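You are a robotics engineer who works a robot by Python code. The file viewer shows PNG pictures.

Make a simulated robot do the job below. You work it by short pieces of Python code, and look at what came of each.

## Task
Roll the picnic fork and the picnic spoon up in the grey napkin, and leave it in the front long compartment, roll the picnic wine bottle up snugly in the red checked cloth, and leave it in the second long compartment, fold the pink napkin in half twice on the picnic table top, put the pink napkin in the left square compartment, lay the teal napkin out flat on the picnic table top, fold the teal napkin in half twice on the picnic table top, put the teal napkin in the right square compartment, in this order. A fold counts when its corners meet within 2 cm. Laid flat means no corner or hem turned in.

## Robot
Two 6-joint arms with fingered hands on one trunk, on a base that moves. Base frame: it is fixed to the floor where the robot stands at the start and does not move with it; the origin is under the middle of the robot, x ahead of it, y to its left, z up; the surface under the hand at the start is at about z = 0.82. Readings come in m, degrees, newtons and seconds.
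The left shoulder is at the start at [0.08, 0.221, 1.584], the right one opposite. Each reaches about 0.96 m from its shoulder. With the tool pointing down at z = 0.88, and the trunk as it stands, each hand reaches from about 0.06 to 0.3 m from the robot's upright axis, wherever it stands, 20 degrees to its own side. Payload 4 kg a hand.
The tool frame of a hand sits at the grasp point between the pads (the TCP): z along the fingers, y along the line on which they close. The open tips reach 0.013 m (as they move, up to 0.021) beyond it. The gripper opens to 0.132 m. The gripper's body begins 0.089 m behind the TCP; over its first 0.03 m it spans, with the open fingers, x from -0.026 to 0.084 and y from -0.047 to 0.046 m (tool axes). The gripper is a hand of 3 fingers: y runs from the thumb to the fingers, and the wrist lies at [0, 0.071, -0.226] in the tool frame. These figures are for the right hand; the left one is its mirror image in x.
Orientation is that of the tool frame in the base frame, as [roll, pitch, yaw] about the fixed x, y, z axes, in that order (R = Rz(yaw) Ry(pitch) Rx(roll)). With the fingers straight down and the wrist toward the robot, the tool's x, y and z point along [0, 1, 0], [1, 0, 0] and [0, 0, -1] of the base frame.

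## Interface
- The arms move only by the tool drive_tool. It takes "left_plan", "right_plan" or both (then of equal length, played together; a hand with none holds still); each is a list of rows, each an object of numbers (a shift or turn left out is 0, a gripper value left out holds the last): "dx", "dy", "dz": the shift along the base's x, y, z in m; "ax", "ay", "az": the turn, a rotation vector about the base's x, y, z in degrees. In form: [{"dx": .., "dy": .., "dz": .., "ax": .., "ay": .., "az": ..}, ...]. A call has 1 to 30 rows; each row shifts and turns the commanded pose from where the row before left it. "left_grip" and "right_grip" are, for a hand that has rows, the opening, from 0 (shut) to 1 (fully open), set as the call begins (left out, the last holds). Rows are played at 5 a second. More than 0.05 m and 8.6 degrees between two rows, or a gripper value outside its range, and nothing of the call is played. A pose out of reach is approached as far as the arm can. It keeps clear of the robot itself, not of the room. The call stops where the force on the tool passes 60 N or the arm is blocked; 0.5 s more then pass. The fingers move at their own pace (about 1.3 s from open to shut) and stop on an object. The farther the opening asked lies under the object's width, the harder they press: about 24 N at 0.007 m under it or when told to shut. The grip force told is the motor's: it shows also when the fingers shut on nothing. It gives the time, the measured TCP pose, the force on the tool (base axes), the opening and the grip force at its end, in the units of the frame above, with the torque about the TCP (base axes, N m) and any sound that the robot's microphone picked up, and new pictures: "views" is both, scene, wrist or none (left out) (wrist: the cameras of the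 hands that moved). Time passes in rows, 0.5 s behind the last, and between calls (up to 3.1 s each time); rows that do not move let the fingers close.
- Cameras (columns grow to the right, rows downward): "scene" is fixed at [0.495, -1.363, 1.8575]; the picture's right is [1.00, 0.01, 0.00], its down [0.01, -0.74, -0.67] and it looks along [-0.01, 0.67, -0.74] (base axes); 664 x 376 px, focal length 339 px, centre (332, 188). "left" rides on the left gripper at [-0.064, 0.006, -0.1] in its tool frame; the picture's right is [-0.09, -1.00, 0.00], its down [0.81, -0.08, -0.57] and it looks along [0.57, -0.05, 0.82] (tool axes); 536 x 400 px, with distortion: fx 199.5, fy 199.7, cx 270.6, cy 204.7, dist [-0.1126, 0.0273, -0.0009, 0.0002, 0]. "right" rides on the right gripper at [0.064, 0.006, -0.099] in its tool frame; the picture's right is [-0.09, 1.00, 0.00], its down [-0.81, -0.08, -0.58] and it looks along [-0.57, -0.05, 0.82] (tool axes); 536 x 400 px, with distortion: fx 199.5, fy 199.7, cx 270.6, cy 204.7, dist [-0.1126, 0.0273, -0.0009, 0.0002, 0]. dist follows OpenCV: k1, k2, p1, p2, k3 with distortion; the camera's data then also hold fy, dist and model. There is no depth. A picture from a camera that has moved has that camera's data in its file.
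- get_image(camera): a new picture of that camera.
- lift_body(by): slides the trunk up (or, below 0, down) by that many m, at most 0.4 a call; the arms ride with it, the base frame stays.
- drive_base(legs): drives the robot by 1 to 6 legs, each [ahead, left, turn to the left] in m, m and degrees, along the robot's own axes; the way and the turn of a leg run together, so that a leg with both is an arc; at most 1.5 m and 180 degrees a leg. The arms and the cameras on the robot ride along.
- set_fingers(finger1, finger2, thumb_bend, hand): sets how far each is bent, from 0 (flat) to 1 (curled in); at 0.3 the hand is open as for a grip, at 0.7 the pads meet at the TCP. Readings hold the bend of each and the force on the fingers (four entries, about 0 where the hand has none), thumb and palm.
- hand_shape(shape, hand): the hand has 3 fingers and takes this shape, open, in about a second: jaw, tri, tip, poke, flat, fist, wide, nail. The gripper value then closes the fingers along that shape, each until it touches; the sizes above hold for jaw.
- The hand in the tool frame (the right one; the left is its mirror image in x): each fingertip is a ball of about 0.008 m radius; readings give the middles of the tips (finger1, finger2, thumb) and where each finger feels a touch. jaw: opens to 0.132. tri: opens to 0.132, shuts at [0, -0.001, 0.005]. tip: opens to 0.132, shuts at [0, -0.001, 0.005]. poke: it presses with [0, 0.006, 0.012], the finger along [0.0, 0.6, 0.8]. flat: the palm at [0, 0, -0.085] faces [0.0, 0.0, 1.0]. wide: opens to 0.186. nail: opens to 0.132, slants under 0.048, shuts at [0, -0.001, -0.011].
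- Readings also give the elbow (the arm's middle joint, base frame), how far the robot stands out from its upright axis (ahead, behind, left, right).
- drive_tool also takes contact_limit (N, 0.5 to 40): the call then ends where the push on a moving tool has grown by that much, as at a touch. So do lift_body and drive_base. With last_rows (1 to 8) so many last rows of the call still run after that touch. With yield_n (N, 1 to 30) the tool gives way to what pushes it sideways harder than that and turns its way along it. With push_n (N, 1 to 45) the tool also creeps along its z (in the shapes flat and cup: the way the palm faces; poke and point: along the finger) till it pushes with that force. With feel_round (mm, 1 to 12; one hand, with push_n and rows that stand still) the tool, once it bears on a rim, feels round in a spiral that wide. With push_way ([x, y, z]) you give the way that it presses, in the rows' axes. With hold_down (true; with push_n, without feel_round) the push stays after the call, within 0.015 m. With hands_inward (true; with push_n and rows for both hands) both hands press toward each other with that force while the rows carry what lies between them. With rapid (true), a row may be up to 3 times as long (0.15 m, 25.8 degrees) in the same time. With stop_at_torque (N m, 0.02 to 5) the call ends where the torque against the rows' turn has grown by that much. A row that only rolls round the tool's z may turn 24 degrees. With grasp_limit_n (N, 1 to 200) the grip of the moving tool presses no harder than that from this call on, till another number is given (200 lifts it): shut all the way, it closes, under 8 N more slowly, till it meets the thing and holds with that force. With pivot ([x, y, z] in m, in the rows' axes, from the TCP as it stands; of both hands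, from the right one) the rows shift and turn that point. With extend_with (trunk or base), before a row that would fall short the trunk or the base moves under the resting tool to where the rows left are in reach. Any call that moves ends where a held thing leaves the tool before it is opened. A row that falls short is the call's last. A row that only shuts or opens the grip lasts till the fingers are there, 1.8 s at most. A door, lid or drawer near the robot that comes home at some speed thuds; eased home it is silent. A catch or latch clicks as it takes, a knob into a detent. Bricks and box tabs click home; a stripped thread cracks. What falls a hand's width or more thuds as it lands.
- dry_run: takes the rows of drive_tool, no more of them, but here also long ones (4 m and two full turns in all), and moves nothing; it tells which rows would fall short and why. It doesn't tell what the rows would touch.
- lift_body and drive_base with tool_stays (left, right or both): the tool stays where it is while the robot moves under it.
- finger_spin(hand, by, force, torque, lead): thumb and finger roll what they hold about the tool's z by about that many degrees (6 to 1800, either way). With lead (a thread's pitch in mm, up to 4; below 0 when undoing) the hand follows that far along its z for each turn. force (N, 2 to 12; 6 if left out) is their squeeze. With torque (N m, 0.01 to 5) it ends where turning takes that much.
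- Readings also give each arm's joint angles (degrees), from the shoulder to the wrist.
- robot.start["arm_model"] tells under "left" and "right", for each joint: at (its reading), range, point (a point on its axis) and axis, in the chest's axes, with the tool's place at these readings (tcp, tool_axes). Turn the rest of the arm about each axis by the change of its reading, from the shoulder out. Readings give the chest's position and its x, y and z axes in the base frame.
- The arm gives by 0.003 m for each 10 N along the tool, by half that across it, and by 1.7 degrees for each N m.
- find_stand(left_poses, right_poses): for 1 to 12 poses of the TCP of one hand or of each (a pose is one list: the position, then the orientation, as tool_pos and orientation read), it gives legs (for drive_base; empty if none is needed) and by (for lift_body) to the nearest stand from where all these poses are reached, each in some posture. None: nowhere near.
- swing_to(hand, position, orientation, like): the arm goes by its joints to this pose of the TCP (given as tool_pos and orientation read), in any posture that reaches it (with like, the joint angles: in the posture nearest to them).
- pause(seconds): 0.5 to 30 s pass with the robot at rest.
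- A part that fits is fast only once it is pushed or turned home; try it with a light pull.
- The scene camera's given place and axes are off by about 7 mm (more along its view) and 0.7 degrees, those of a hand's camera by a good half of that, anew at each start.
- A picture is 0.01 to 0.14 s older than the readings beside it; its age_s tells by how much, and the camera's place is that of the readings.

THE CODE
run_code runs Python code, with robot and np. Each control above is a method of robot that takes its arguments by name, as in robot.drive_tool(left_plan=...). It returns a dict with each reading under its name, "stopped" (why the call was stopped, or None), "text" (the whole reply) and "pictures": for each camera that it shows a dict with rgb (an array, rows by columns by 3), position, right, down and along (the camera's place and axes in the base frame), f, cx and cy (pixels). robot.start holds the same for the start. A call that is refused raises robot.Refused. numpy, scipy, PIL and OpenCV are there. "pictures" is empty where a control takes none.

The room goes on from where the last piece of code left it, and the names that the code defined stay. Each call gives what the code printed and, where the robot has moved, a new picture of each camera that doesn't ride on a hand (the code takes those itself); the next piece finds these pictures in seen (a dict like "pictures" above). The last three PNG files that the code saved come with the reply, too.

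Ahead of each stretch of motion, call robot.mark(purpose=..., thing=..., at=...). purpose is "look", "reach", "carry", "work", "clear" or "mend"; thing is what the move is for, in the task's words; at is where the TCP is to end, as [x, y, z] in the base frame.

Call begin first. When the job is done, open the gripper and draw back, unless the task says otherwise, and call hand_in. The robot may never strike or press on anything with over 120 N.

Request:
begin()

```text
The code runs in /workdir/runs/start0.
t: 0.0
left_tool_pos: [0.442, 0.5944, 0.9853]
left_orientation: [-179.9, 0.0, 90.1]
left_force: [0.4, 0.4, -0.1]
left_ft_torque: [-0.03, -0.01, -0.02]
left_opening: 0.1317
left_grip_force: 0.0
left_shape: jaw
left_bend: [0.3, 0.3, 0.3]
left_finger forces: [0.1, 0.0, 0.0, 0.0, 0.1, 0.0]
left_fingertips: [[-0.0125, 0.074, 0.0043], [0.0122, 0.0742, 0.0053], [0.0004, -0.074, 0.0044]]
left_joint angles: [40.9, 32.2, 0.0, 51.8, -27.3, -113.7, -45.3]
left_elbow: [0.2542, 0.3733, 1.2867]
right_tool_pos: [0.6053, -0.3274, 0.9869]
right_orientation: [-179.9, -0.1, 90.0]
right_force: [0.0, -1.0, 1.3]
right_ft_torque: [-0.01, 0.01, 0.01]
right_opening: 0.1319
right_grip_force: 0.1
right_shape: jaw
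right_bend: [0.3, 0.3, 0.3]
right_finger forces: [0.0, 0.0, 0.1, 0.1, 0.0, 0.0]
right_fingertips: [[0.0122, 0.0731, 0.004], [-0.0127, 0.0743, 0.0055], [-0.0001, -0.0753, 0.0041]]
right_joint angles: [10.2, 41.9, 0.0, 34.6, -7.2, -115.8, -11.0]
right_elbow: [0.3516, -0.2681, 1.3283]
trunk travel left (down, up): [-0.836, 0.004]
robot x, y, heading: [0.0007, -0.001, 0.4]
stands out: [0.737, 0.29, 0.649, 0.372]
chest position: [0.0056, 0.0009, 1.5836]
chest axes: [[1.0, 0.0, -0.0031], [0.0, 1.0, -0.0007], [0.0031, 0.0007, 1.0]]
at 0 s; pictures: scene
```

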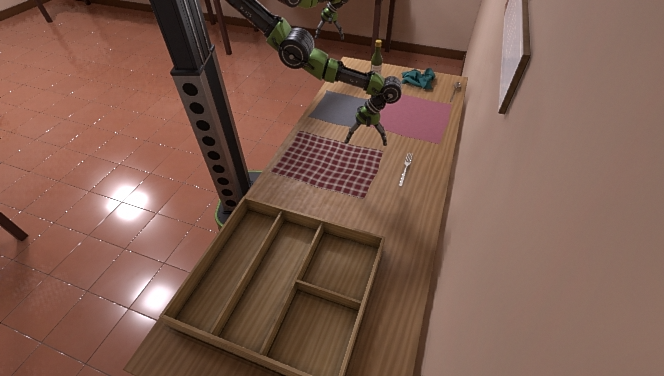

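```python
from PIL import Image
import cv2, os
print(robot.start.keys())
def save(img,name,s=1):
    im=Image.fromarray(img)
    if s!=1: im=im.resize((int(im.width*s),int(im.height*s)),Image.LANCZOS)
    im.save(name)
P={}
for c in ['scene','left','right']:
    r=robot.get_image(camera=c)
    p=r['pictures'][c]; P[c]=p
    print(c,{k:v for k,v in p.items() if k!='rgb'})
    save(p['rgb'],c+'.png',2.5 if c=='scene' else 2)
print(robot.start['arm_model'])
print(os.getcwd())
```

```text
dict_keys(['stopped', 'text', 't', 'left_tool_pos', 'left_orientation', 'left_force', 'left_ft_torque', 'left_opening', 'left_grip_force', 'left_shape', 'left_bend', 'left_finger forces', 'left_fingertips', 'left_joint angles', 'left_elbow', 'right_tool_pos', 'right_orientation', 'right_force', 'right_ft_torque', 'right_opening', 'right_grip_force', 'right_shape', 'right_bend', 'right_finger forces', 'right_fingertips', 'right_joint angles', 'right_elbow', 'trunk travel left (down, up)', 'robot x, y, heading', 'stands out', 'chest position', 'chest axes', 'pictures', 'arm_model'])
scene {'position': array([ 0.495 , -1.363 ,  1.8575]), 'right': array([0.9999, 0.0145, 0.    ]), 'down': array([ 0.0107, -0.7396, -0.6729]), 'along': array([-0.0098,  0.6729, -0.7397]), 'f': 339.2, 'cx': 332.0, 'cy': 188.0, 'age_s': 0.049}
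left {'position': array([0.4486, 0.5285, 1.0858]), 'right': array([-0.9956, -0.0936, -0.001 ]), 'down': array([-0.0771,  0.8147,  0.5747]), 'along': array([-0.0529,  0.5723, -0.8183]), 'f': 199.5, 'cx': 270.6, 'cy': 204.7, 'fy': 199.7, 'dist': array([-0.1126,  0.0273, -0.0009,  0.0002,  0.    ]), 'model': 'radial', 'age_s': 0.02}
right {'position': array([ 0.6121, -0.2622,  1.0853]), 'right': array([ 0.9958, -0.0919, -0.0013]), 'down': array([-0.0743, -0.8135,  0.5768]), 'along': array([-0.0541, -0.5743, -0.8169]), 'f': 199.5, 'cx': 270.6, 'cy': 204.7, 'fy': 199.7, 'dist': array([-0.1126,  0.0273, -0.0009,  0.0002,  0.    ]), 'model': 'radial', 'age_s': 0.049}
{'left': {'at': [40.9, 32.23, 0.0, 51.76, -27.27, -113.69, -45.3], 'range': [[-107.0, 107.0], [-66.0, 124.0], [0.0, 0.0], [2.0, 147.0], [-164.0, 164.0], [-115.0, 115.0], [-172.0, 172.0]], 'point': [[0.0747, 0.2197, 0.1041], [0.075, 0.2197, 0.0005], [0.1207, 0.2591, -0.0945], [0.2514, 0.3719, -0.2958], [0.3308, 0.4406, -0.3447], [0.5057, 0.5921, -0.3683], [0.461, 0.5921, -0.4222]], 'axis': [[-0.0031, -0.0007, 1.0], [0.6547, -0.7559, 0.0015], [0.0, 0.0, 0.0], [0.6547, -0.7559, 0.0015], [-0.7521, -0.6512, 0.1018], [0.5472, -0.703, -0.4544], [0.6387, -0.0002, 0.7695]], 'slides': [False, False, False, False, False, False, False], 'tcp': [0.4362, 0.5922, -0.5943], 'tool_axes': [[-0.0003, 1.0, 0.0006], [1.0, 0.0003, 0.0054], [0.0054, 0.0006, -1.0]]}, 'right': {'at': [10.19, 41.93, 0.0, 34.64, -7.24, -115.83, -11.03], 'range': [[-107.0, 107.0], [-66.0, 124.0], [0.0, 0.0], [2.0, 147.0], [-164.0, 164.0], [-115.0, 115.0], [-172.0, 172.0]], 'point': [[0.0747, -0.222, 0.1038], [0.075, -0.2219, 0.0002], [0.1493, -0.2352, -0.0832], [0.3502, -0.2711, -0.2526], [0.4465, -0.2883, -0.3146], [0.6693, -0.3283, -0.3679], [0.6246, -0.3283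, -0.4218]], 'axis': [[0.0031, 0.0007, -1.0], [-0.1769, -0.9842, -0.0012], [0.0, 0.0, 0.0], [-0.1769, -0.9842, -0.0012], [0.958, -0.1719, -0.2294], [-0.1471, -0.9816, 0.1215], [-0.6389, 0.0005, -0.7692]], 'slides': [False, False, False, False, False, False, False], 'tcp': [0.5998, -0.3281, -0.5939], 'tool_axes': [[-0.0001, 1.0, 0.0007], [1.0, 0.0001, 0.005], [0.005, 0.0007, -1.0]]}}
/workdir/runs/start0
at 0 s; pictures: scene.png, left.png, right.png
```

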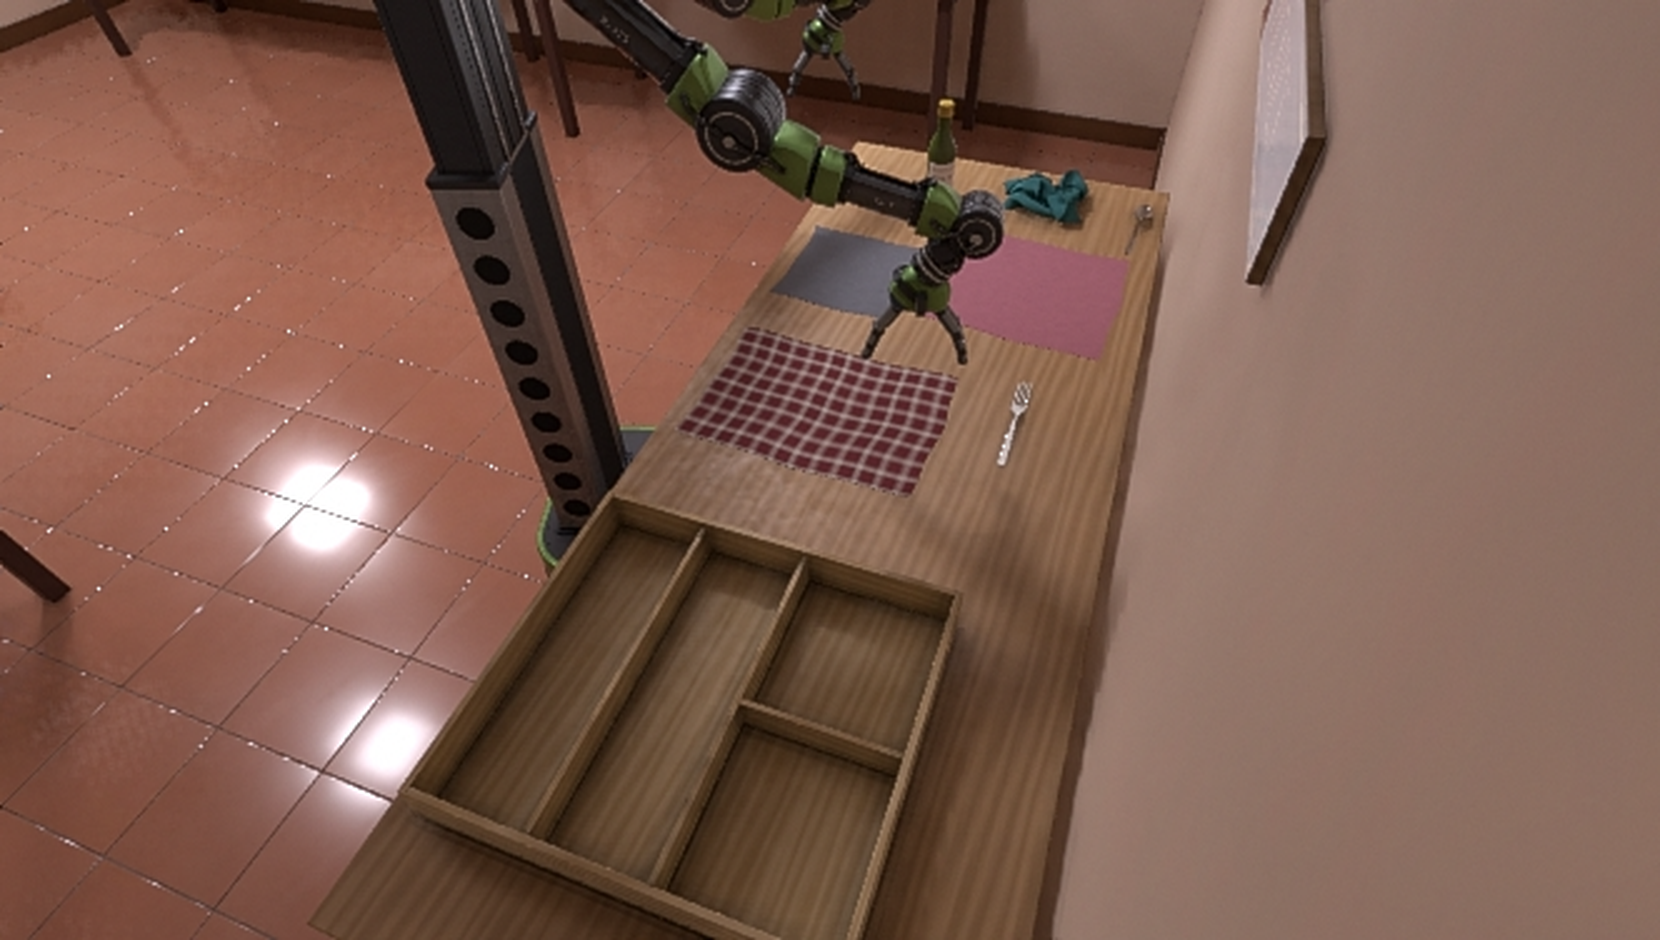

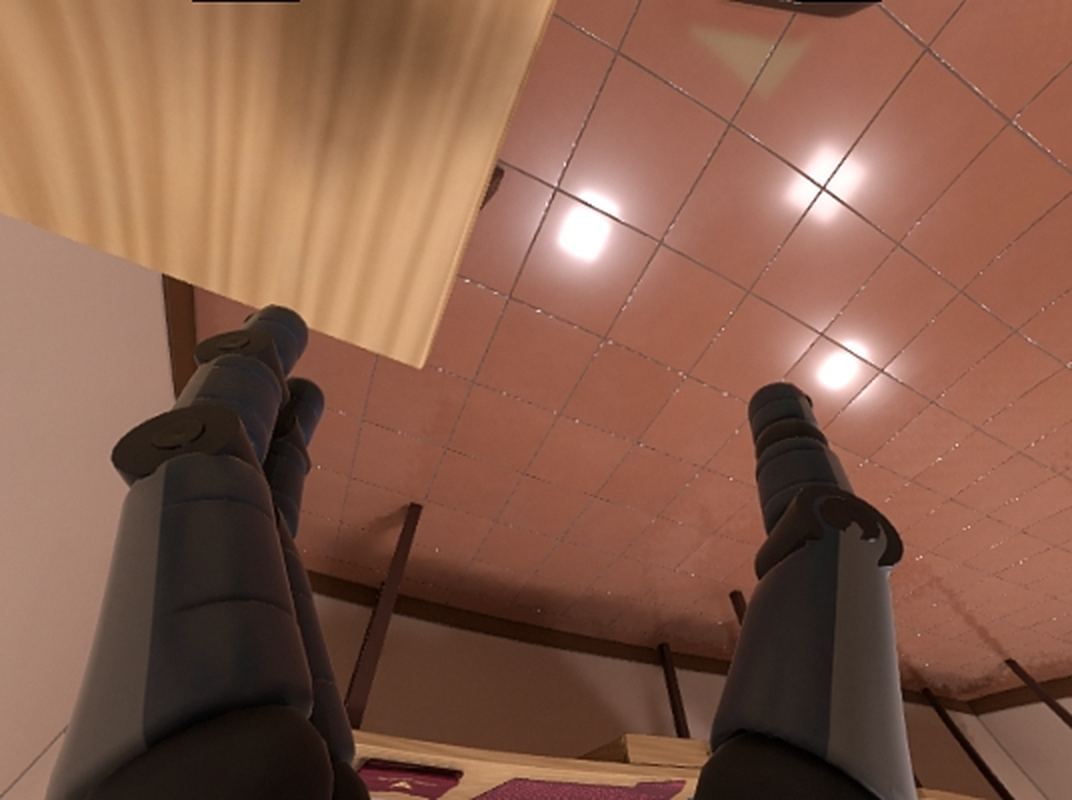

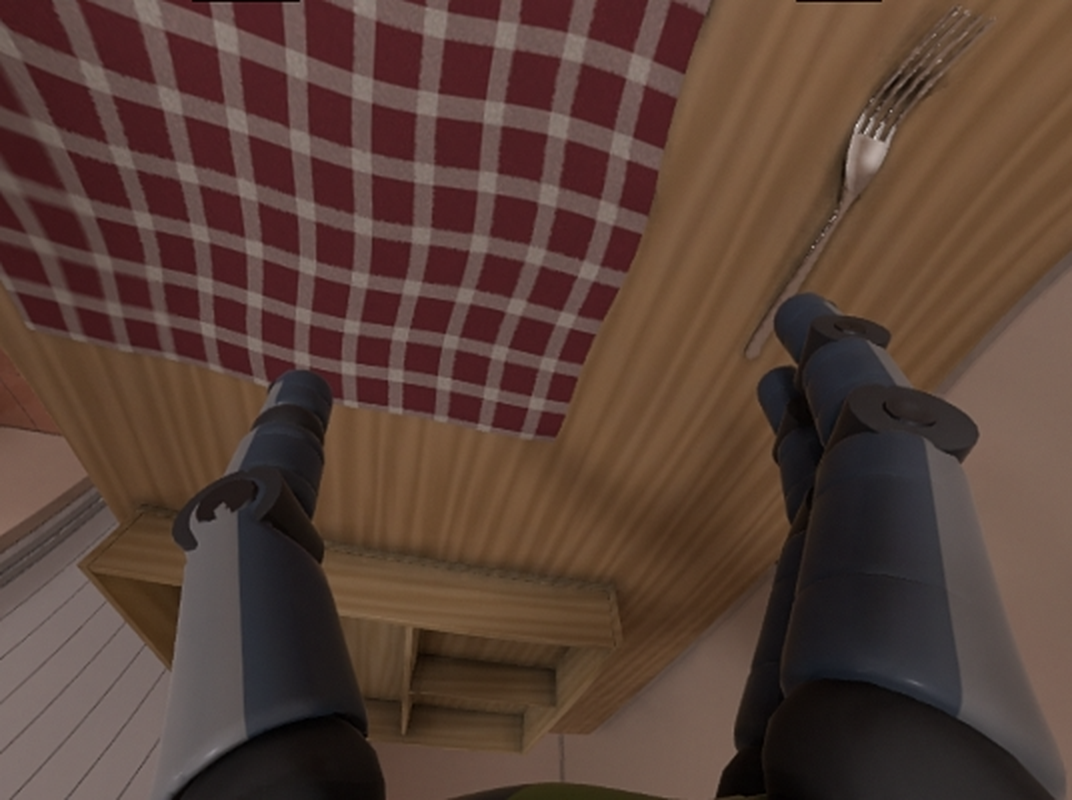

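```python
from PIL import ImageDraw
from scipy.spatial.transform import Rotation as Rot
ZT=0.82
def proj(p,X):
    X=np.asarray(X,float); d=X-p['position']
    x=d@p['right'];y=d@p['down'];z=d@p['along']
    z=np.where(z<1e-3,1e-3,z)
    a=x/z;b=y/z
    if 'dist' in p:
        k1,k2,p1,p2,k3=p['dist'];r2=a*a+b*b
        g=1+k1*r2+k2*r2*r2+k3*r2**3
        a,b=a*g+2*p1*a*b+p2*(r2+2*a*a), b*g+p1*(r2+2*b*b)+2*p2*a*b
    return np.stack([p['cx']+p['f']*a,p['cy']+p.get('fy',p['f'])*b],-1)
def ray(p,u,v):
    a=(u-p['cx'])/p['f'];b=(v-p['cy'])/p.get('fy',p['f'])
    if 'dist' in p:
        K=np.array([[p['f'],0,p['cx']],[0,p['fy'],p['cy']],[0,0,1]])
        a,b=cv2.undistortPointsIter(np.array([[[u,v]]],float),K,np.array(p['dist'],float),None,None,(3,100,1e-9))[0,0]
    d=a*p['right']+b*p['down']+p['along'];return d/np.linalg.norm(d)
def bp(p,u,v,z=None):
    if z is None: z=ZT
    d=ray(p,u,v);return p['position']+d*(z-p['position'][2])/d[2]
def tri(obs):
    A=np.zeros((3,3));b=np.zeros(3)
    for p,u,v in obs:
        d=ray(p,u,v);M=np.eye(3)-np.outer(d,d);A+=M;b+=M@p['position']
    X=np.linalg.solve(A,b)
    return X,[np.linalg.norm(np.cross(X-p['position'],ray(p,u,v))) for p,u,v in obs]
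def top(p,x0,x1,y0,y1,res=0.001,z=None,grid=0.05,name=None):
    # picture: up = +x, left = +y
    if z is None: z=ZT
    xs=np.arange(x1,x0,-res);ys=np.arange(y1,y0,-res)
    Y,X=np.meshgrid(ys,xs)
    uv=proj(p,np.stack([X,Y,np.full_like(X,z)],-1)).astype(np.float32)
    im=cv2.remap(p['rgb'],uv[...,0],uv[...,1],cv2.INTER_CUBIC)
    raw=im.copy()
    I=Image.fromarray(im);D=ImageDraw.Draw(I,'RGBA')
    if grid:
        for x in np.arange(np.ceil(x0/grid)*grid,x1,grid):
            r=(x1-x)/res;D.line([(0,r),(I.width,r)],fill=(255,255,255,60));D.text((2,r),'%.2f'%x,fill=(255,255,0))
        for y in np.arange(np.ceil(y0/grid)*grid,y1,grid):
            c=(y1-y)/res;D.line([(c,0),(c,I.height)],fill=(255,255,255,60));D.text((c+1,2),'%.2f'%y,fill=(0,255,255))
    if name: I.save(name)
    return raw
top(P['scene'],0.0,1.15,-1.4,0.8,res=0.0013,grid=0.1,name='top.png')
top(P['right'],0.2,1.0,-0.8,-0.1,res=0.001,name='topr.png')
im=P['scene']['rgb'][30:170,290:480];save(im,'crop.png',8)
```

```text
at 0 s; pictures: top.png, topr.png, crop.png
```

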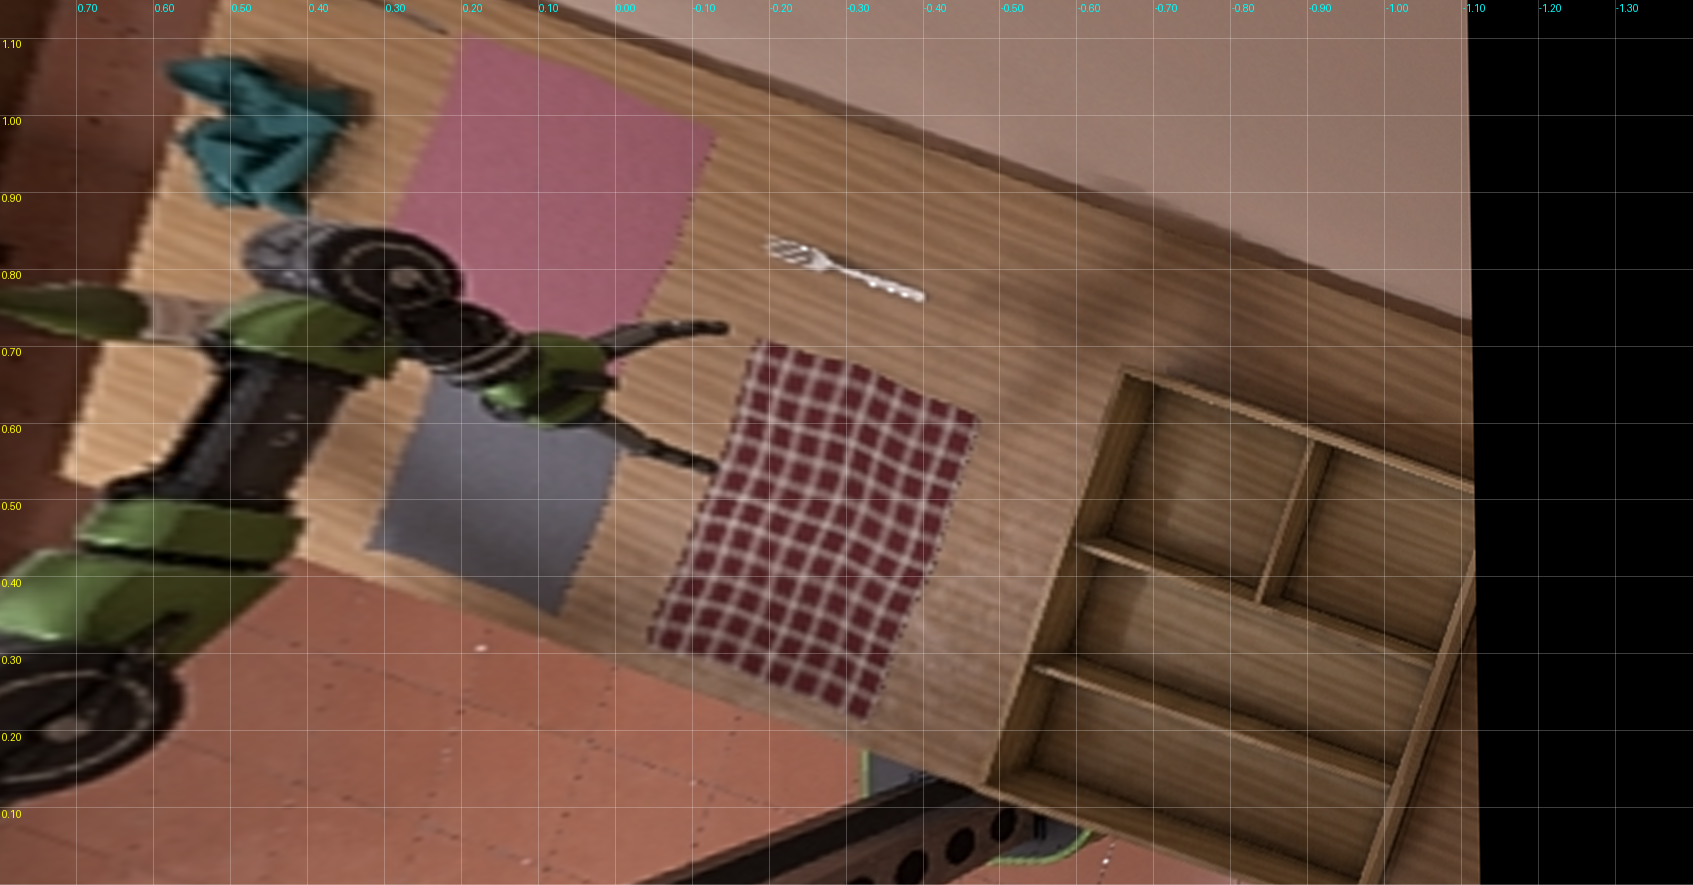

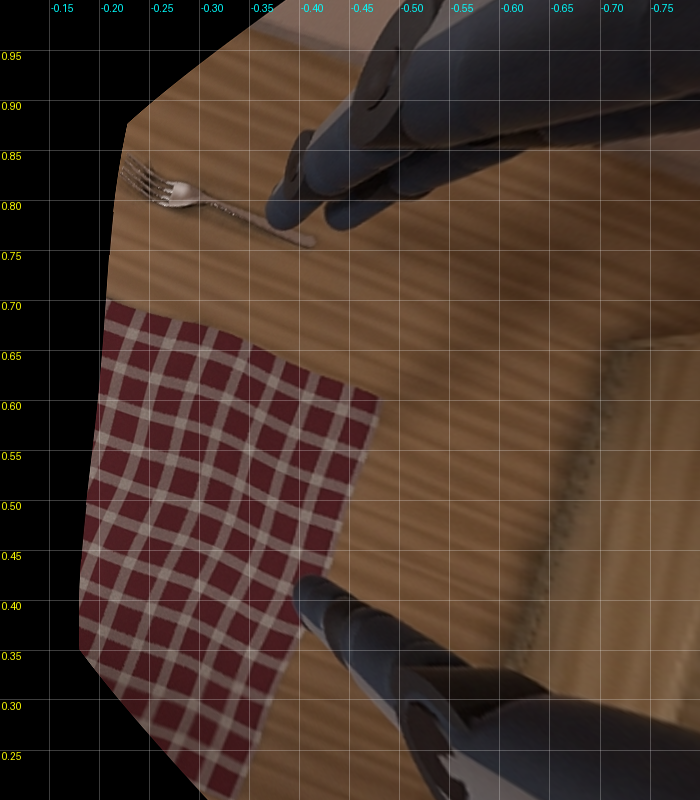

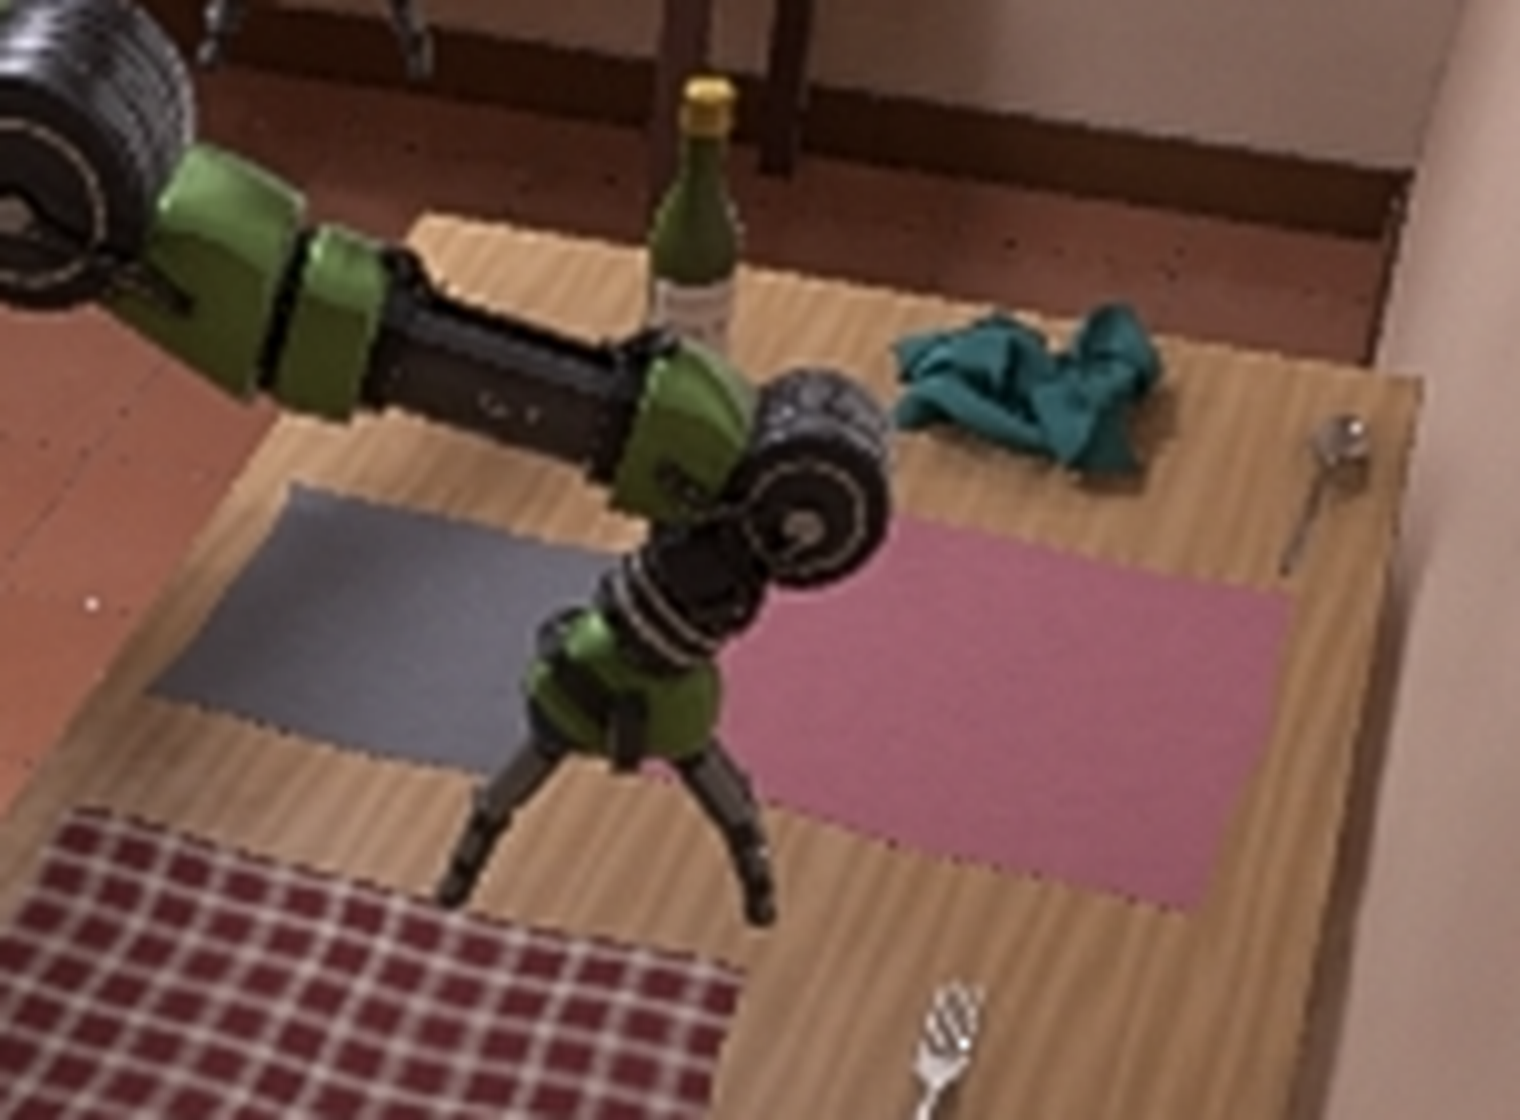

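```python
S=P['scene']
def px(u,v,s=2.5): return (u+0.5)/s-0.5,(v+0.5)/s-0.5
for n,(u,v) in dict(fl=(857,143),bl=(1168,193),fr=(310,922),b2=(1035,930),f2=(660,425)).items():
    print(n,bp(S,*px(u,v)).round(3))
a=bp(S,*px(857,143));b=bp(S,*px(310,922));TH=np.degrees(np.arctan2(-(a-b)[0],(a-b)[1]));print(TH)
a=bp(S,*px(1168,193));b=bp(S,*px(1035,930));print(np.degrees(np.arctan2(-(a-b)[0],(a-b)[1])))
TH=-18.5
RT=Rot.from_euler('z',TH,degrees=True).as_matrix()
def B(u,v,z=None): return RT@np.array([u,v,ZT if z is None else z])
def T(X): return RT.T@np.asarray(X,float)
def topT(p,u0,u1,v0,v1,res=0.001,z=None,grid=0.05,name=None,marks=()):
    if z is None: z=ZT
    us=np.arange(u1,u0,-res);vs=np.arange(v1,v0,-res)
    V,U=np.meshgrid(vs,us)
    X=np.stack([U,V,np.full_like(U,z)],-1)@RT.T
    uv=proj(p,X).astype(np.float32)
    d=X-p['position'];zz=d@p['along'];bad=(zz<0.01)|(np.hypot(d@p['right'],d@p['down'])>2.3*zz)
    uv[bad]=-10
    im=cv2.remap(p['rgb'],uv[...,0],uv[...,1],cv2.INTER_CUBIC)
    raw=im.copy()
    I=Image.fromarray(im);D=ImageDraw.Draw(I,'RGBA')
    if grid:
        for x in np.arange(np.ceil(u0/grid)*grid,u1,grid):
            r=(u1-x)/res;D.line([(0,r),(I.width,r)],fill=(255,255,255,50));D.text((2,r),'%.2f'%x,fill=(255,255,0))
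        for y in np.arange(np.ceil(v0/grid)*grid,v1,grid):
            c=(v1-y)/res;D.line([(c,0),(c,I.height)],fill=(255,255,255,50));D.text((c+1,2),'%.2f'%y,fill=(0,255,255))
    for m in marks:
        c=(v1-m[1])/res;r=(u1-m[0])/res;D.ellipse([c-3,r-3,c+3,r+3],outline=(0,255,0))
    if name: I.save(name)
    return raw
topT(S,0.15,1.15,-1.2,0.95,res=0.00125,grid=0.1,name='top.png')
# column overlay
I=Image.fromarray(S['rgb']).resize((664*3,376*3),Image.LANCZOS);D=ImageDraw.Draw(I)
def dline(D,p,pts,s,col):
    q=(proj(p,np.array(pts))+0.5)*s-0.5;D.line([tuple(x) for x in q],fill=col)
dline(D,S,[[0,0,0],[0,0,1.6]],3,(0,255,255))
for z in [0.0,0.2,0.82,1.2]:
    for r in ([0.1] if z>0.3 else [0.29]):
        dline(D,S,[[r*np.cos(t),r*np.sin(t),z] for t in np.linspace(0,6.3,40)],3,(255,255,0))
I.crop((300,0,1200,900)).save('col.png')
```

```text
fl [0.532 0.712 0.82 ]
bl [1.263 0.477 0.82 ]
fr [-0.089 -1.107  0.82 ]
b2 [ 0.718 -1.104  0.82 ]
f2 [ 0.183 -0.316  0.82 ]
-18.846908922177878
-19.03525936027144
at 0 s; pictures: top.png, col.png
```

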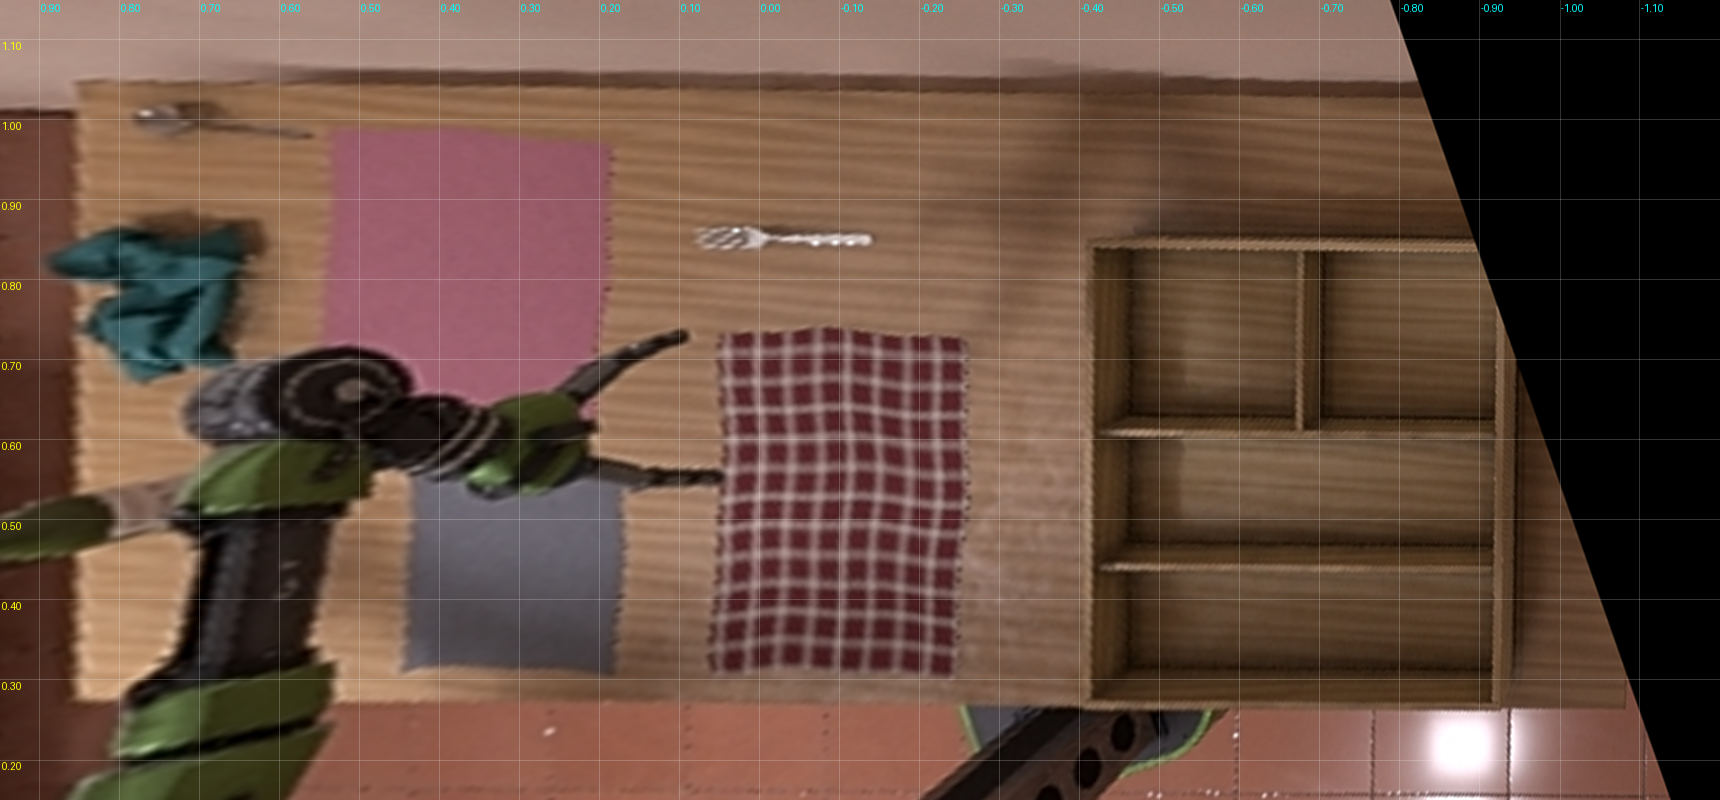

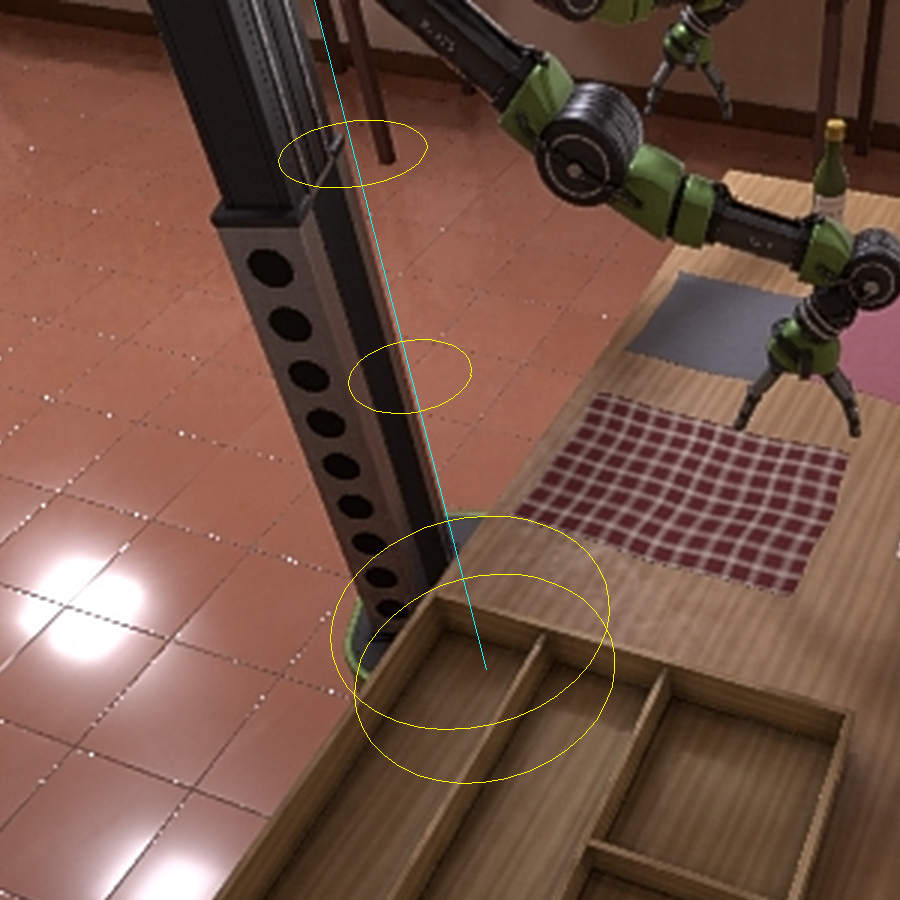

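```python
TH=-18.9
RT=Rot.from_euler('z',TH,degrees=True).as_matrix()
AM=robot.start['arm_model']
IDX=[0,1,3,4,5,6]
def rodr(a,t):
    K=np.array([[0,-a[2],a[1]],[a[2],0,-a[0]],[-a[1],a[0],0]]);return np.eye(3)+np.sin(t)*K+(1-np.cos(t))*K@K
ARM={}
for h in AM:
    m=AM[h];ax=[np.array(m['axis'][i])/np.linalg.norm(m['axis'][i]) for i in IDX]
    ARM[h]=dict(ax=ax,pt=[np.array(m['point'][i]) for i in IDX],q0=np.array(m['at'])[IDX],rng=np.array(m['range'])[IDX],tcp=np.array(m['tcp']),R=Rot.from_matrix(np.array(m['tool_axes']).T).as_matrix())
def fk(h,q,full=False):
    A=ARM[h];R=np.eye(3);t=np.zeros(3);axs=[];pts=[]
    for i in range(6):
        axs.append(R@A['ax'][i]);pts.append(R@A['pt'][i]+t)
        Ri=rodr(A['ax'][i],np.radians(q[i]-A['q0'][i]));ti=A['pt'][i]-Ri@A['pt'][i]
        t=R@ti+t;R=R@Ri
    p=R@A['tcp']+t;Rt=R@A['R']
    return (p,Rt,axs,pts) if full else (p,Rt)
def ik(h,p,R,q,it=60,clip=True):
    q=np.array(q,float);A=ARM[h]
    for _ in range(it):
        pp,RR,axs,pts=fk(h,q,True)
        e=np.r_[p-pp,0.3*Rot.from_matrix(R@RR.T).as_rotvec()]
        if np.linalg.norm(e)<1e-4:break
        J=np.array([np.r_[np.cross(a,pp-c),0.3*a] for a,c in zip(axs,pts)]).T
        dq=J.T@np.linalg.solve(J@J.T+1e-4*np.eye(6),e)
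        dq=np.degrees(dq);m=np.abs(dq).max()
        if m>20:dq*=20/m
        q=q+dq
        if clip:q=np.clip(q,A['rng'][:,0],A['rng'][:,1])
    return q,np.linalg.norm(e)
rs=np.random.RandomState(0)
def ikall(h,p,R,n=24):
    A=ARM[h];out=[]
    for i in range(n):
        q0=np.array([rs.uniform(-40,60),rs.uniform(-10,70),rs.uniform(30,110),rs.uniform(-150,150),rs.uniform(-100,100),rs.uniform(-150,150)])
        q,e=ik(h,p,R,q0)
        if e<1e-3 and not any(np.abs(q-o).max()<3 for o in out):out.append(q)
    return out
def margin(h,q):
    r=ARM[h]['rng'];return np.minimum(q-r[:,0],r[:,1]-q).min()
R0=np.array([[0,1,0],[1,0,0],[0,0,-1.]])
def Rz(a):return Rot.from_euler('z',a,degrees=True).as_matrix()
def Ry(a):return Rot.from_euler('y',a,degrees=True).as_matrix()
def Rx(a):return Rot.from_euler('x',a,degrees=True).as_matrix()
def ori(psi,pitch=0,roll=0):
    # in table (or chest) axes: psi=0 thumb toward the robot; pitch>0: fingers point forward; roll>0: fingers point left
    return Rx(roll)@Ry(-pitch)@Rz(psi)@R0
np.set_printoptions(precision=3,suppress=True,linewidth=160)
for h in ['left','right']:
    p,R,axs,pts=fk(h,ARM[h]['q0'],True);print(h,np.linalg.norm(pts[2]-pts[1]),np.linalg.norm(pts[4]-pts[2]),R.T@(pts[4]-p),R.T@axs[5])
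for cz in [1.55,1.4,1.25]:
  for x in [0.3,0.5,0.7]:
    for psi in [0,90,180,-90]:
        s=ikall('right',np.array([x,-0.1,0.83-cz]),ori(psi),12)
        print(cz,x,psi,[q.round().astype(int).tolist() for q in s])
```

```text
left 0.3769290251492978 0.34411158074089865 [ 0.     0.071 -0.226] [ 0.     0.643 -0.766]
right 0.37691314649399005 0.34407955475442015 [-0.     0.071 -0.226] [ 0.    -0.643  0.766]
1.55 0.3 0 [[-22, -7, 83, 16, -113, 24]]
1.55 0.3 90 [[-41, -10, 86, -30, -103, -49], [-41, -10, 86, 150, 103, 131]]
1.55 0.3 180 [[-39, -24, 97, 146, 45, 57], [-39, -24, 97, -34, -45, -123]]
1.55 0.3 -90 [[-13, -20, 94, 42, -70, 90], [-13, -20, 94, -138, 70, -91]]
1.55 0.5 0 [[-14, 31, 32, 9, -101, 12]]
1.55 0.5 90 [[-24, 19, 51, 144, 89, 121], [-24, 19, 51, -36, -89, -59]]
1.55 0.5 180 [[-19, 2, 73, 161, 39, 30], [-19, 2, 73, -19, -39, -150]]
1.55 0.5 -90 [[-7, 11, 62, 42, -73, 84], [-7, 11, 62, -138, 73, -96]]
1.55 0.7 0 []
1.55 0.7 90 []
1.55 0.7 180 []
1.55 0.7 -90 []
1.4 0.3 0 []
1.4 0.3 90 []
1.4 0.3 180 [[-38, -29, 126, -26, -66, -137], [-38, -29, 126, 154, 66, 43]]
1.4 0.3 -90 [[-13, -23, 122, 39, -89, 105], [-13, -23, 122, -141, 89, -75]]
1.4 0.5 0 []
1.4 0.5 90 [[-24, 13, 85, 141, 112, 104], [-24, 13, 85, -39, -112, -76]]
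1.4 0.5 180 [[-19, -1, 102, -13, -64, -159]]
1.4 0.5 -90 [[-7, 7, 93, 40, -93, 102], [-7, 7, 93, -140, 93, -78]]
1.4 0.7 0 []
1.4 0.7 90 []
1.4 0.7 180 [[-12, 31, 58, -10, -50, -164]]
1.4 0.7 -90 [[-5, 48, 26, 41, -76, 84], [-5, 48, 26, -139, 76, -96]]
1.25 0.3 0 []
1.25 0.3 90 []
1.25 0.3 180 []
1.25 0.3 -90 [[-13, -16, 143, 42, -110, 124], [-13, -16, 143, -138, 110, -56]]
1.25 0.5 0 []
1.25 0.5 90 []
1.25 0.5 180 []
1.25 0.5 -90 [[-7, 13, 111, 43, -112, 118], [-7, 13, 111, -137, 112, -62]]
1.25 0.7 0 []
1.25 0.7 90 [[-17, 49, 50, -40, -108, -83], [-17, 50, 50, 140, 108, 97]]
1.25 0.7 180 [[-12, 33, 80, -8, -74, -168]]
1.25 0.7 -90 [[-5, 44, 61, 40, -98, 103]]
at 0 s; pictures: none, as the robot has not moved
```

```python
def eul(R):return Rot.from_matrix(R).as_euler('xyz',degrees=True)
def pose(u,v,z,Rt):return [*map(float,B(u,v,z)),*map(float,eul(RT@Rt))]
for psi in [0,180]:
    r=robot.find_stand(left_poses=[pose(0.99,0.66,0.83,ori(psi))]);print(r['text'])
    r=robot.find_stand(left_poses=[pose(0.99,0.66,0.83,ori(psi))],right_poses=[pose(0.852,-0.03,0.83,ori(psi))]);print(r['text'])
print(T(bp(P['left'],495/2,185/2,0)),T(bp(P['left'],420/2,368/2)),T(bp(P['left'],555/2,0)),T(bp(P['left'],0,213/2)))
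# bottle: top in the scene picture
for z in [1.04,1.06,1.08,1.1,1.12]:print(z,T(bp(S,290+710/8-.5,30+85/8-.5,z)))
for cz,x,y in [(1.5,0.35,-0.1),(1.5,0.45,-0.1),(1.4,0.45,-0.1),(1.4,0.6,-0.1)]:
  for psi in [0,180]:
    for pit in [-75,-50,-25,0,25,50]:
        s=ikall('right',np.array([x,y,0.84-cz]),ori(psi,pit),10)
        print(cz,x,psi,pit,[q.round().astype(int).tolist() for q in s])
```

```text
legs: None
by: None
legs: None
by: None
legs: [[0.375, 0.225, 0.0], [0.0, 0.0, -30.0]]
by: -0.3
legs: [[0.375, 0.225, 0.0], [0.0, 0.0, -30.0]]
by: -0.3
[0.319 0.777 0.   ] [0.277 0.819 0.82 ] [0.273 0.584 0.82 ] [0.567 0.819 0.82 ]
1.04 [0.529 0.671 1.04 ]
1.06 [0.539 0.627 1.06 ]
1.08 [0.548 0.583 1.08 ]
1.1 [0.557 0.539 1.1  ]
1.12 [0.567 0.495 1.12 ]
1.5 0.35 0 -75 []
1.5 0.35 0 -50 []
1.5 0.35 0 -25 []
1.5 0.35 0 0 []
1.5 0.35 0 25 [[-27, -16, 103, 7, -101, 27]]
1.5 0.35 0 50 [[-40, -27, 105, -7, -70, 42]]
1.5 0.35 180 -75 []
1.5 0.35 180 -50 []
1.5 0.35 180 -25 [[-22, -8, 96, -6, -74, -157]]
1.5 0.35 180 0 [[-31, -21, 105, 155, 51, 41], [-31, -21, 105, -25, -51, -139]]
1.5 0.35 180 25 [[-47, -29, 101, 108, 44, 90], [-47, -29, 101, -72, -44, -90]]
1.5 0.35 180 50 [[-66, -27, 84, 76, 70, 125], [-66, -27, 84, -104, -70, -55]]
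1.5 0.45 0 -75 []
1.5 0.45 0 -50 []
1.5 0.45 0 -25 []
1.5 0.45 0 0 []
1.5 0.45 0 25 [[-20, -2, 90, 5, -102, 20]]
1.5 0.45 0 50 [[-26, -15, 96, -5, -72, 27]]
1.5 0.45 180 -75 []
1.5 0.45 180 -50 [[-14, 27, 44, 2, -81, -167]]
1.5 0.45 180 -25 [[-17, 7, 79, -4, -72, -162]]
1.5 0.45 180 0 [[-22, -8, 94, -18, -50, -151], [-22, -8, 94, 162, 50, 29]]
1.5 0.45 180 25 [[-30, -18, 94, -63, -30, -107], [-30, -18, 94, 117, 30, 73]]
1.5 0.45 180 50 [[-38, -18, 79, 58, 47, 132], [-38, -18, 79, -122, -47, -48]]
1.4 0.45 0 -75 []
1.4 0.45 0 -50 []
1.4 0.45 0 -25 []
1.4 0.45 0 0 []
1.4 0.45 0 25 []
1.4 0.45 0 50 [[-26, -16, 114, -4, -89, 26]]
1.4 0.45 180 -75 []
1.4 0.45 180 -50 [[-14, 22, 70, 2, -102, -166]]
1.4 0.45 180 -25 [[-17, 7, 96, -4, -89, -164]]
1.4 0.45 180 0 [[-22, -8, 111, -15, -66, -157]]
1.4 0.45 180 25 [[-30, -21, 113, 136, 40, 50], [-30, -21, 113, -44, -40, -130]]
1.4 0.45 180 50 [[-38, -25, 102, 74, 40, 111], [-38, -25, 102, -106, -40, -69]]
1.4 0.6 0 -75 []
1.4 0.6 0 -50 []
1.4 0.6 0 -25 []
1.4 0.6 0 0 []
1.4 0.6 0 25 [[-14, 20, 78, 4, -113, 15]]
1.4 0.6 0 50 [[-17, 5, 93, -3, -88, 17]]
1.4 0.6 180 -75 []
1.4 0.6 180 -50 []
1.4 0.6 180 -25 [[-12, 31, 61, -3, -78, -167]]
1.4 0.6 180 0 [[-15, 14, 86, -11, -61, -163]]
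1.4 0.6 180 25 [[-18, 0, 94, -30, -35, -146], [-18, 0, 94, 150, 35, 34]]
1.4 0.6 180 50 [[-22, -6, 87, -112, -24, -66], [-22, -6, 87, 68, 24, 114]]
at 0 s; pictures: scene
```

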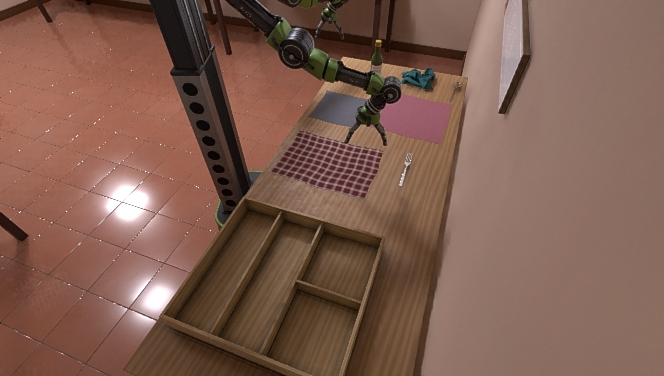

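```python
st=dict(robot.start)
LOG=[]
def upd(r):
    global st
    for k,v in r.items():
        if k not in('pictures',): st[k]=v
    LOG.append({k:v for k,v in r.items() if k!='pictures'})
    return r
def cur(h):
    return np.array(st[h+'_tool_pos'],float),Rot.from_euler('xyz',st[h+'_orientation'],degrees=True).as_matrix()
def curq(h):return np.array(st[h+'_joint angles'],float)[IDX]
def chest():return np.array(st['chest position'],float),Rot.from_matrix(np.array(st['chest axes'],float).T).as_matrix()
def toC(p,R,ch=None):
    c,C=ch or chest();return C.T@(p-c),C.T@R
def fromC(p,R,ch=None):
    c,C=ch or chest();return c+C@p,C@R
def W(u,v,z,psi=180,pitch=0,roll=0):return B(u,v,z),RT@ori(psi,pitch,roll)
def rows_of(p0,R0_,poses):
    rows=[]
    for p,R in poses:
        d=p-p0;a=Rot.from_matrix(R@R0_.T).as_rotvec(degrees=True)
        rows.append(dict(dx=float(d[0]),dy=float(d[1]),dz=float(d[2]),ax=float(a[0]),ay=float(a[1]),az=float(a[2])));p0,R0_=p,R
    return rows
def rowmax(rows):
    return max(np.linalg.norm([r['dx'],r['dy'],r['dz']]) for r in rows),max(np.linalg.norm([r['ax'],r['ay'],r['az']]) for r in rows)
def ease(n,a=0.2):
    t=(np.arange(n)+0.5)/n;w=np.minimum(1,np.minimum(t,1-t)/a+0.15) if a else np.ones(n);s=np.cumsum(w);return s/s[-1]
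def jpath(h,qs,n,goal=None,a=0.15):
    # poses along a joint-space path through qs
    q0=curq(h);Q=np.array([q0]+list(qs));L=np.r_[0,np.cumsum(np.abs(np.diff(Q,axis=0)).max(1))];L/=L[-1]
    p0,Rr=cur(h);m0=fromC(*fk(h,q0));dp=p0-m0[0];dR=Rot.from_matrix(Rr@m0[1].T).as_rotvec()
    out=[]
    for s in ease(n,a):
        q=np.array([np.interp(s,L,Q[:,i]) for i in range(6)]);p,R=fromC(*fk(h,q))
        out.append((p+dp*(1-s),Rot.from_rotvec(dR*(1-s)).as_matrix()@R))
    return out
def follow(h,poses,ch=None,q=None):
    q=curq(h) if q is None else q;out=[];worst=0
    for p,R in poses:
        q,e=ik(h,*toC(p,R,ch),q);out.append(q);worst=max(worst,e)
    return np.array(out),worst
def show(hs=('left','right')):
    for h in hs:
        p,R=cur(h);Rt=RT.T@R
        print(h,'uvz',T(p).round(4),'z-ax',Rt[:,2].round(2),'y-ax',Rt[:,1].round(2),'F',T(st[h+'_force']).round(1),'open',st[h+'_opening'],'grip',st[h+'_grip_force'],'q',curq(h).round(),'ff',st[h+'_finger forces'])
    x,y,hd=st['robot x, y, heading'];print('t',st['t'],'stopped',st['stopped'],'base',T([x,y,0])[:2].round(3),round(hd-TH,1),'chest z',st['chest position'][2])
def chest_at(u,v,hd,z):
    C=Rz(TH+hd);return B(u,v,z)+C@np.array([0.005,0.002,0]),C
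ch1=chest_at(0.27,0.12,-20,1.385)
qL={};
for h,tg,q0 in [('left',W(0.99,0.62,0.825,175),[40,40,40,-20,-50,-150]),('left',W(0.90,0.64,0.97,175),[40,40,40,-20,-50,-150]),('right',W(0.852,-0.03,0.825,176),[-20,20,60,-20,-50,-150]),('right',W(0.82,-0.04,0.96,172),[-20,20,60,-20,-50,-150])]:
    print(h,[q.round().tolist() for q in ikall(h,*toC(*tg,ch1))])
```

```text
left [[53.0, 37.0, 50.0, 28.0, -57.0, 132.0], [53.0, 37.0, 50.0, -152.0, 57.0, -48.0]]
left [[60.0, 28.0, 88.0, -153.0, 87.0, -39.0], [60.0, 28.0, 88.0, 27.0, -87.0, 141.0]]
right [[-30.0, 22.0, 74.0, -11.0, -57.0, -164.0]]
right [[-30.0, 21.0, 98.0, -12.0, -81.0, -164.0]]
at 0 s; pictures: none, as the robot has not moved
```

```python
gl=np.array([60,28,88,27,-87,141.]);gr=np.array([-30,21,98,-12,-81,-164.])
pl=jpath('left',[gl],28);pr=jpath('right',[gr],28)
for a,b in list(zip(pl,pr))[::3]:print(T(a[0]),(RT.T@a[1])[:,2].round(2),'|',T(b[0]),(RT.T@b[1])[:,2].round(2))
rl=rows_of(*cur('left'),pl);rr=rows_of(*cur('right'),pr);print(rowmax(rl),rowmax(rr))
print(robot.dry_run(left_plan=rl,right_plan=rr)['text'])
```

```text
[0.226 0.71  0.986] [ 0.    0.02 -1.  ] | [ 0.68  -0.107  0.987] [ 0.01  0.02 -1.  ]
[0.227 0.75  0.998] [ 0.03  0.22 -0.97] | [ 0.689 -0.051  0.995] [ 0.05  0.17 -0.98]
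[0.216 0.794 1.021] [-0.01  0.44 -0.9 ] | [0.686 0.019 1.012] [ 0.02  0.35 -0.94]
[0.195 0.826 1.048] [-0.12  0.56 -0.82] | [0.667 0.08  1.033] [-0.07  0.45 -0.89]
[0.17  0.842 1.073] [-0.26  0.58 -0.77] | [0.638 0.128 1.055] [-0.18  0.47 -0.86]
[0.148 0.843 1.094] [-0.37  0.51 -0.78] | [0.605 0.163 1.075] [-0.28  0.41 -0.87]
[0.135 0.833 1.11 ] [-0.4   0.37 -0.84] | [0.575 0.185 1.094] [-0.31  0.29 -0.91]
[0.137 0.817 1.125] [-0.32  0.2  -0.93] | [0.551 0.2   1.115] [-0.25  0.15 -0.96]
[0.153 0.801 1.145] [-0.14  0.04 -0.99] | [0.535 0.212 1.139] [-0.11  0.03 -0.99]
[0.165 0.793 1.16 ] [-0.01 -0.02 -1.  ] | [0.529 0.218 1.154] [-0.   -0.01 -1.  ]
(np.float64(0.01781238096025996), np.float64(8.455429267283796)) (np.float64(0.024828944557412132), np.float64(8.112727752710262))
every row is in reach
left fingertips at the last pose, as now bent (base frame): [[0.337, 0.687, 1.157], [0.344, 0.664, 1.158], [0.484, 0.714, 1.155]]
right fingertips at the last pose, as now bent (base frame): [[0.5, 0.009, 1.15], [0.495, 0.032, 1.15], [0.643, 0.05, 1.15]]
at 0 s; pictures: scene
```

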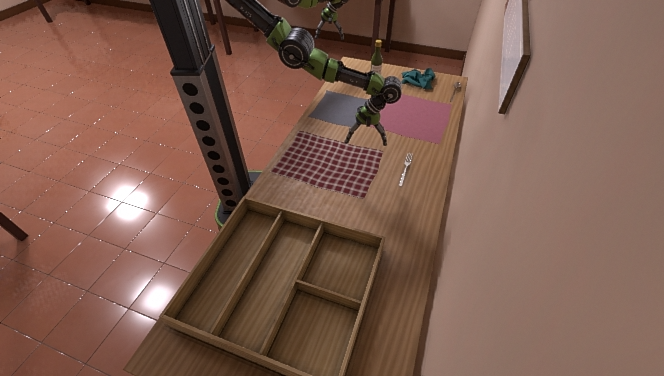

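```python
PICS=[]
def keep(r,s=2,names=True):
    for c,p in r['pictures'].items():
        P[c]=p;PICS.append((st['t'],c,p))
        if c!='scene' and names:save(p['rgb'],c+'.png',s)
def snap(cs=('left','right','scene'),s=2):
    for c in cs:
        r=robot.get_image(camera=c);keep(r,s)
P0=dict(P)
robot.mark(purpose='reach',thing='picnic fork and picnic spoon',at=[float(x) for x in pr[-1][0]])
r=upd(robot.drive_tool(left_plan=rl,right_plan=rr));show();snap()
P1=dict(P)
topT(P['scene'],0.15,1.15,-0.4,0.95,res=0.001,grid=0.05,name='top.png')
```

```text
left uvz [0.163 0.791 1.163] z-ax [-0.01 -0.03 -1.  ] y-ax [-0.83 -0.56  0.02] F [ 0.2 -0.3 -0.4] open 0.1317 grip 0.0 q [ 60.  28.  90.  27. -88. 141.] ff [0.1, 0.1, 0.0, 0.0, 0.0, 0.1]
right uvz [0.529 0.217 1.152] z-ax [-0.01 -0.01 -1.  ] y-ax [-0.86 -0.51  0.01] F [0.4 0.3 0. ] open 0.1319 grip 0.1 q [ -30.   20.   99.  -12.  -81. -164.] ff [0.0, 0.1, 0.1, 0.0, 0.0, 0.0]
t 7.1 stopped None base [ 0.001 -0.001] 19.3 chest z 1.5824
at 7 s; pictures: scene, left.png, right.png, top.png
```

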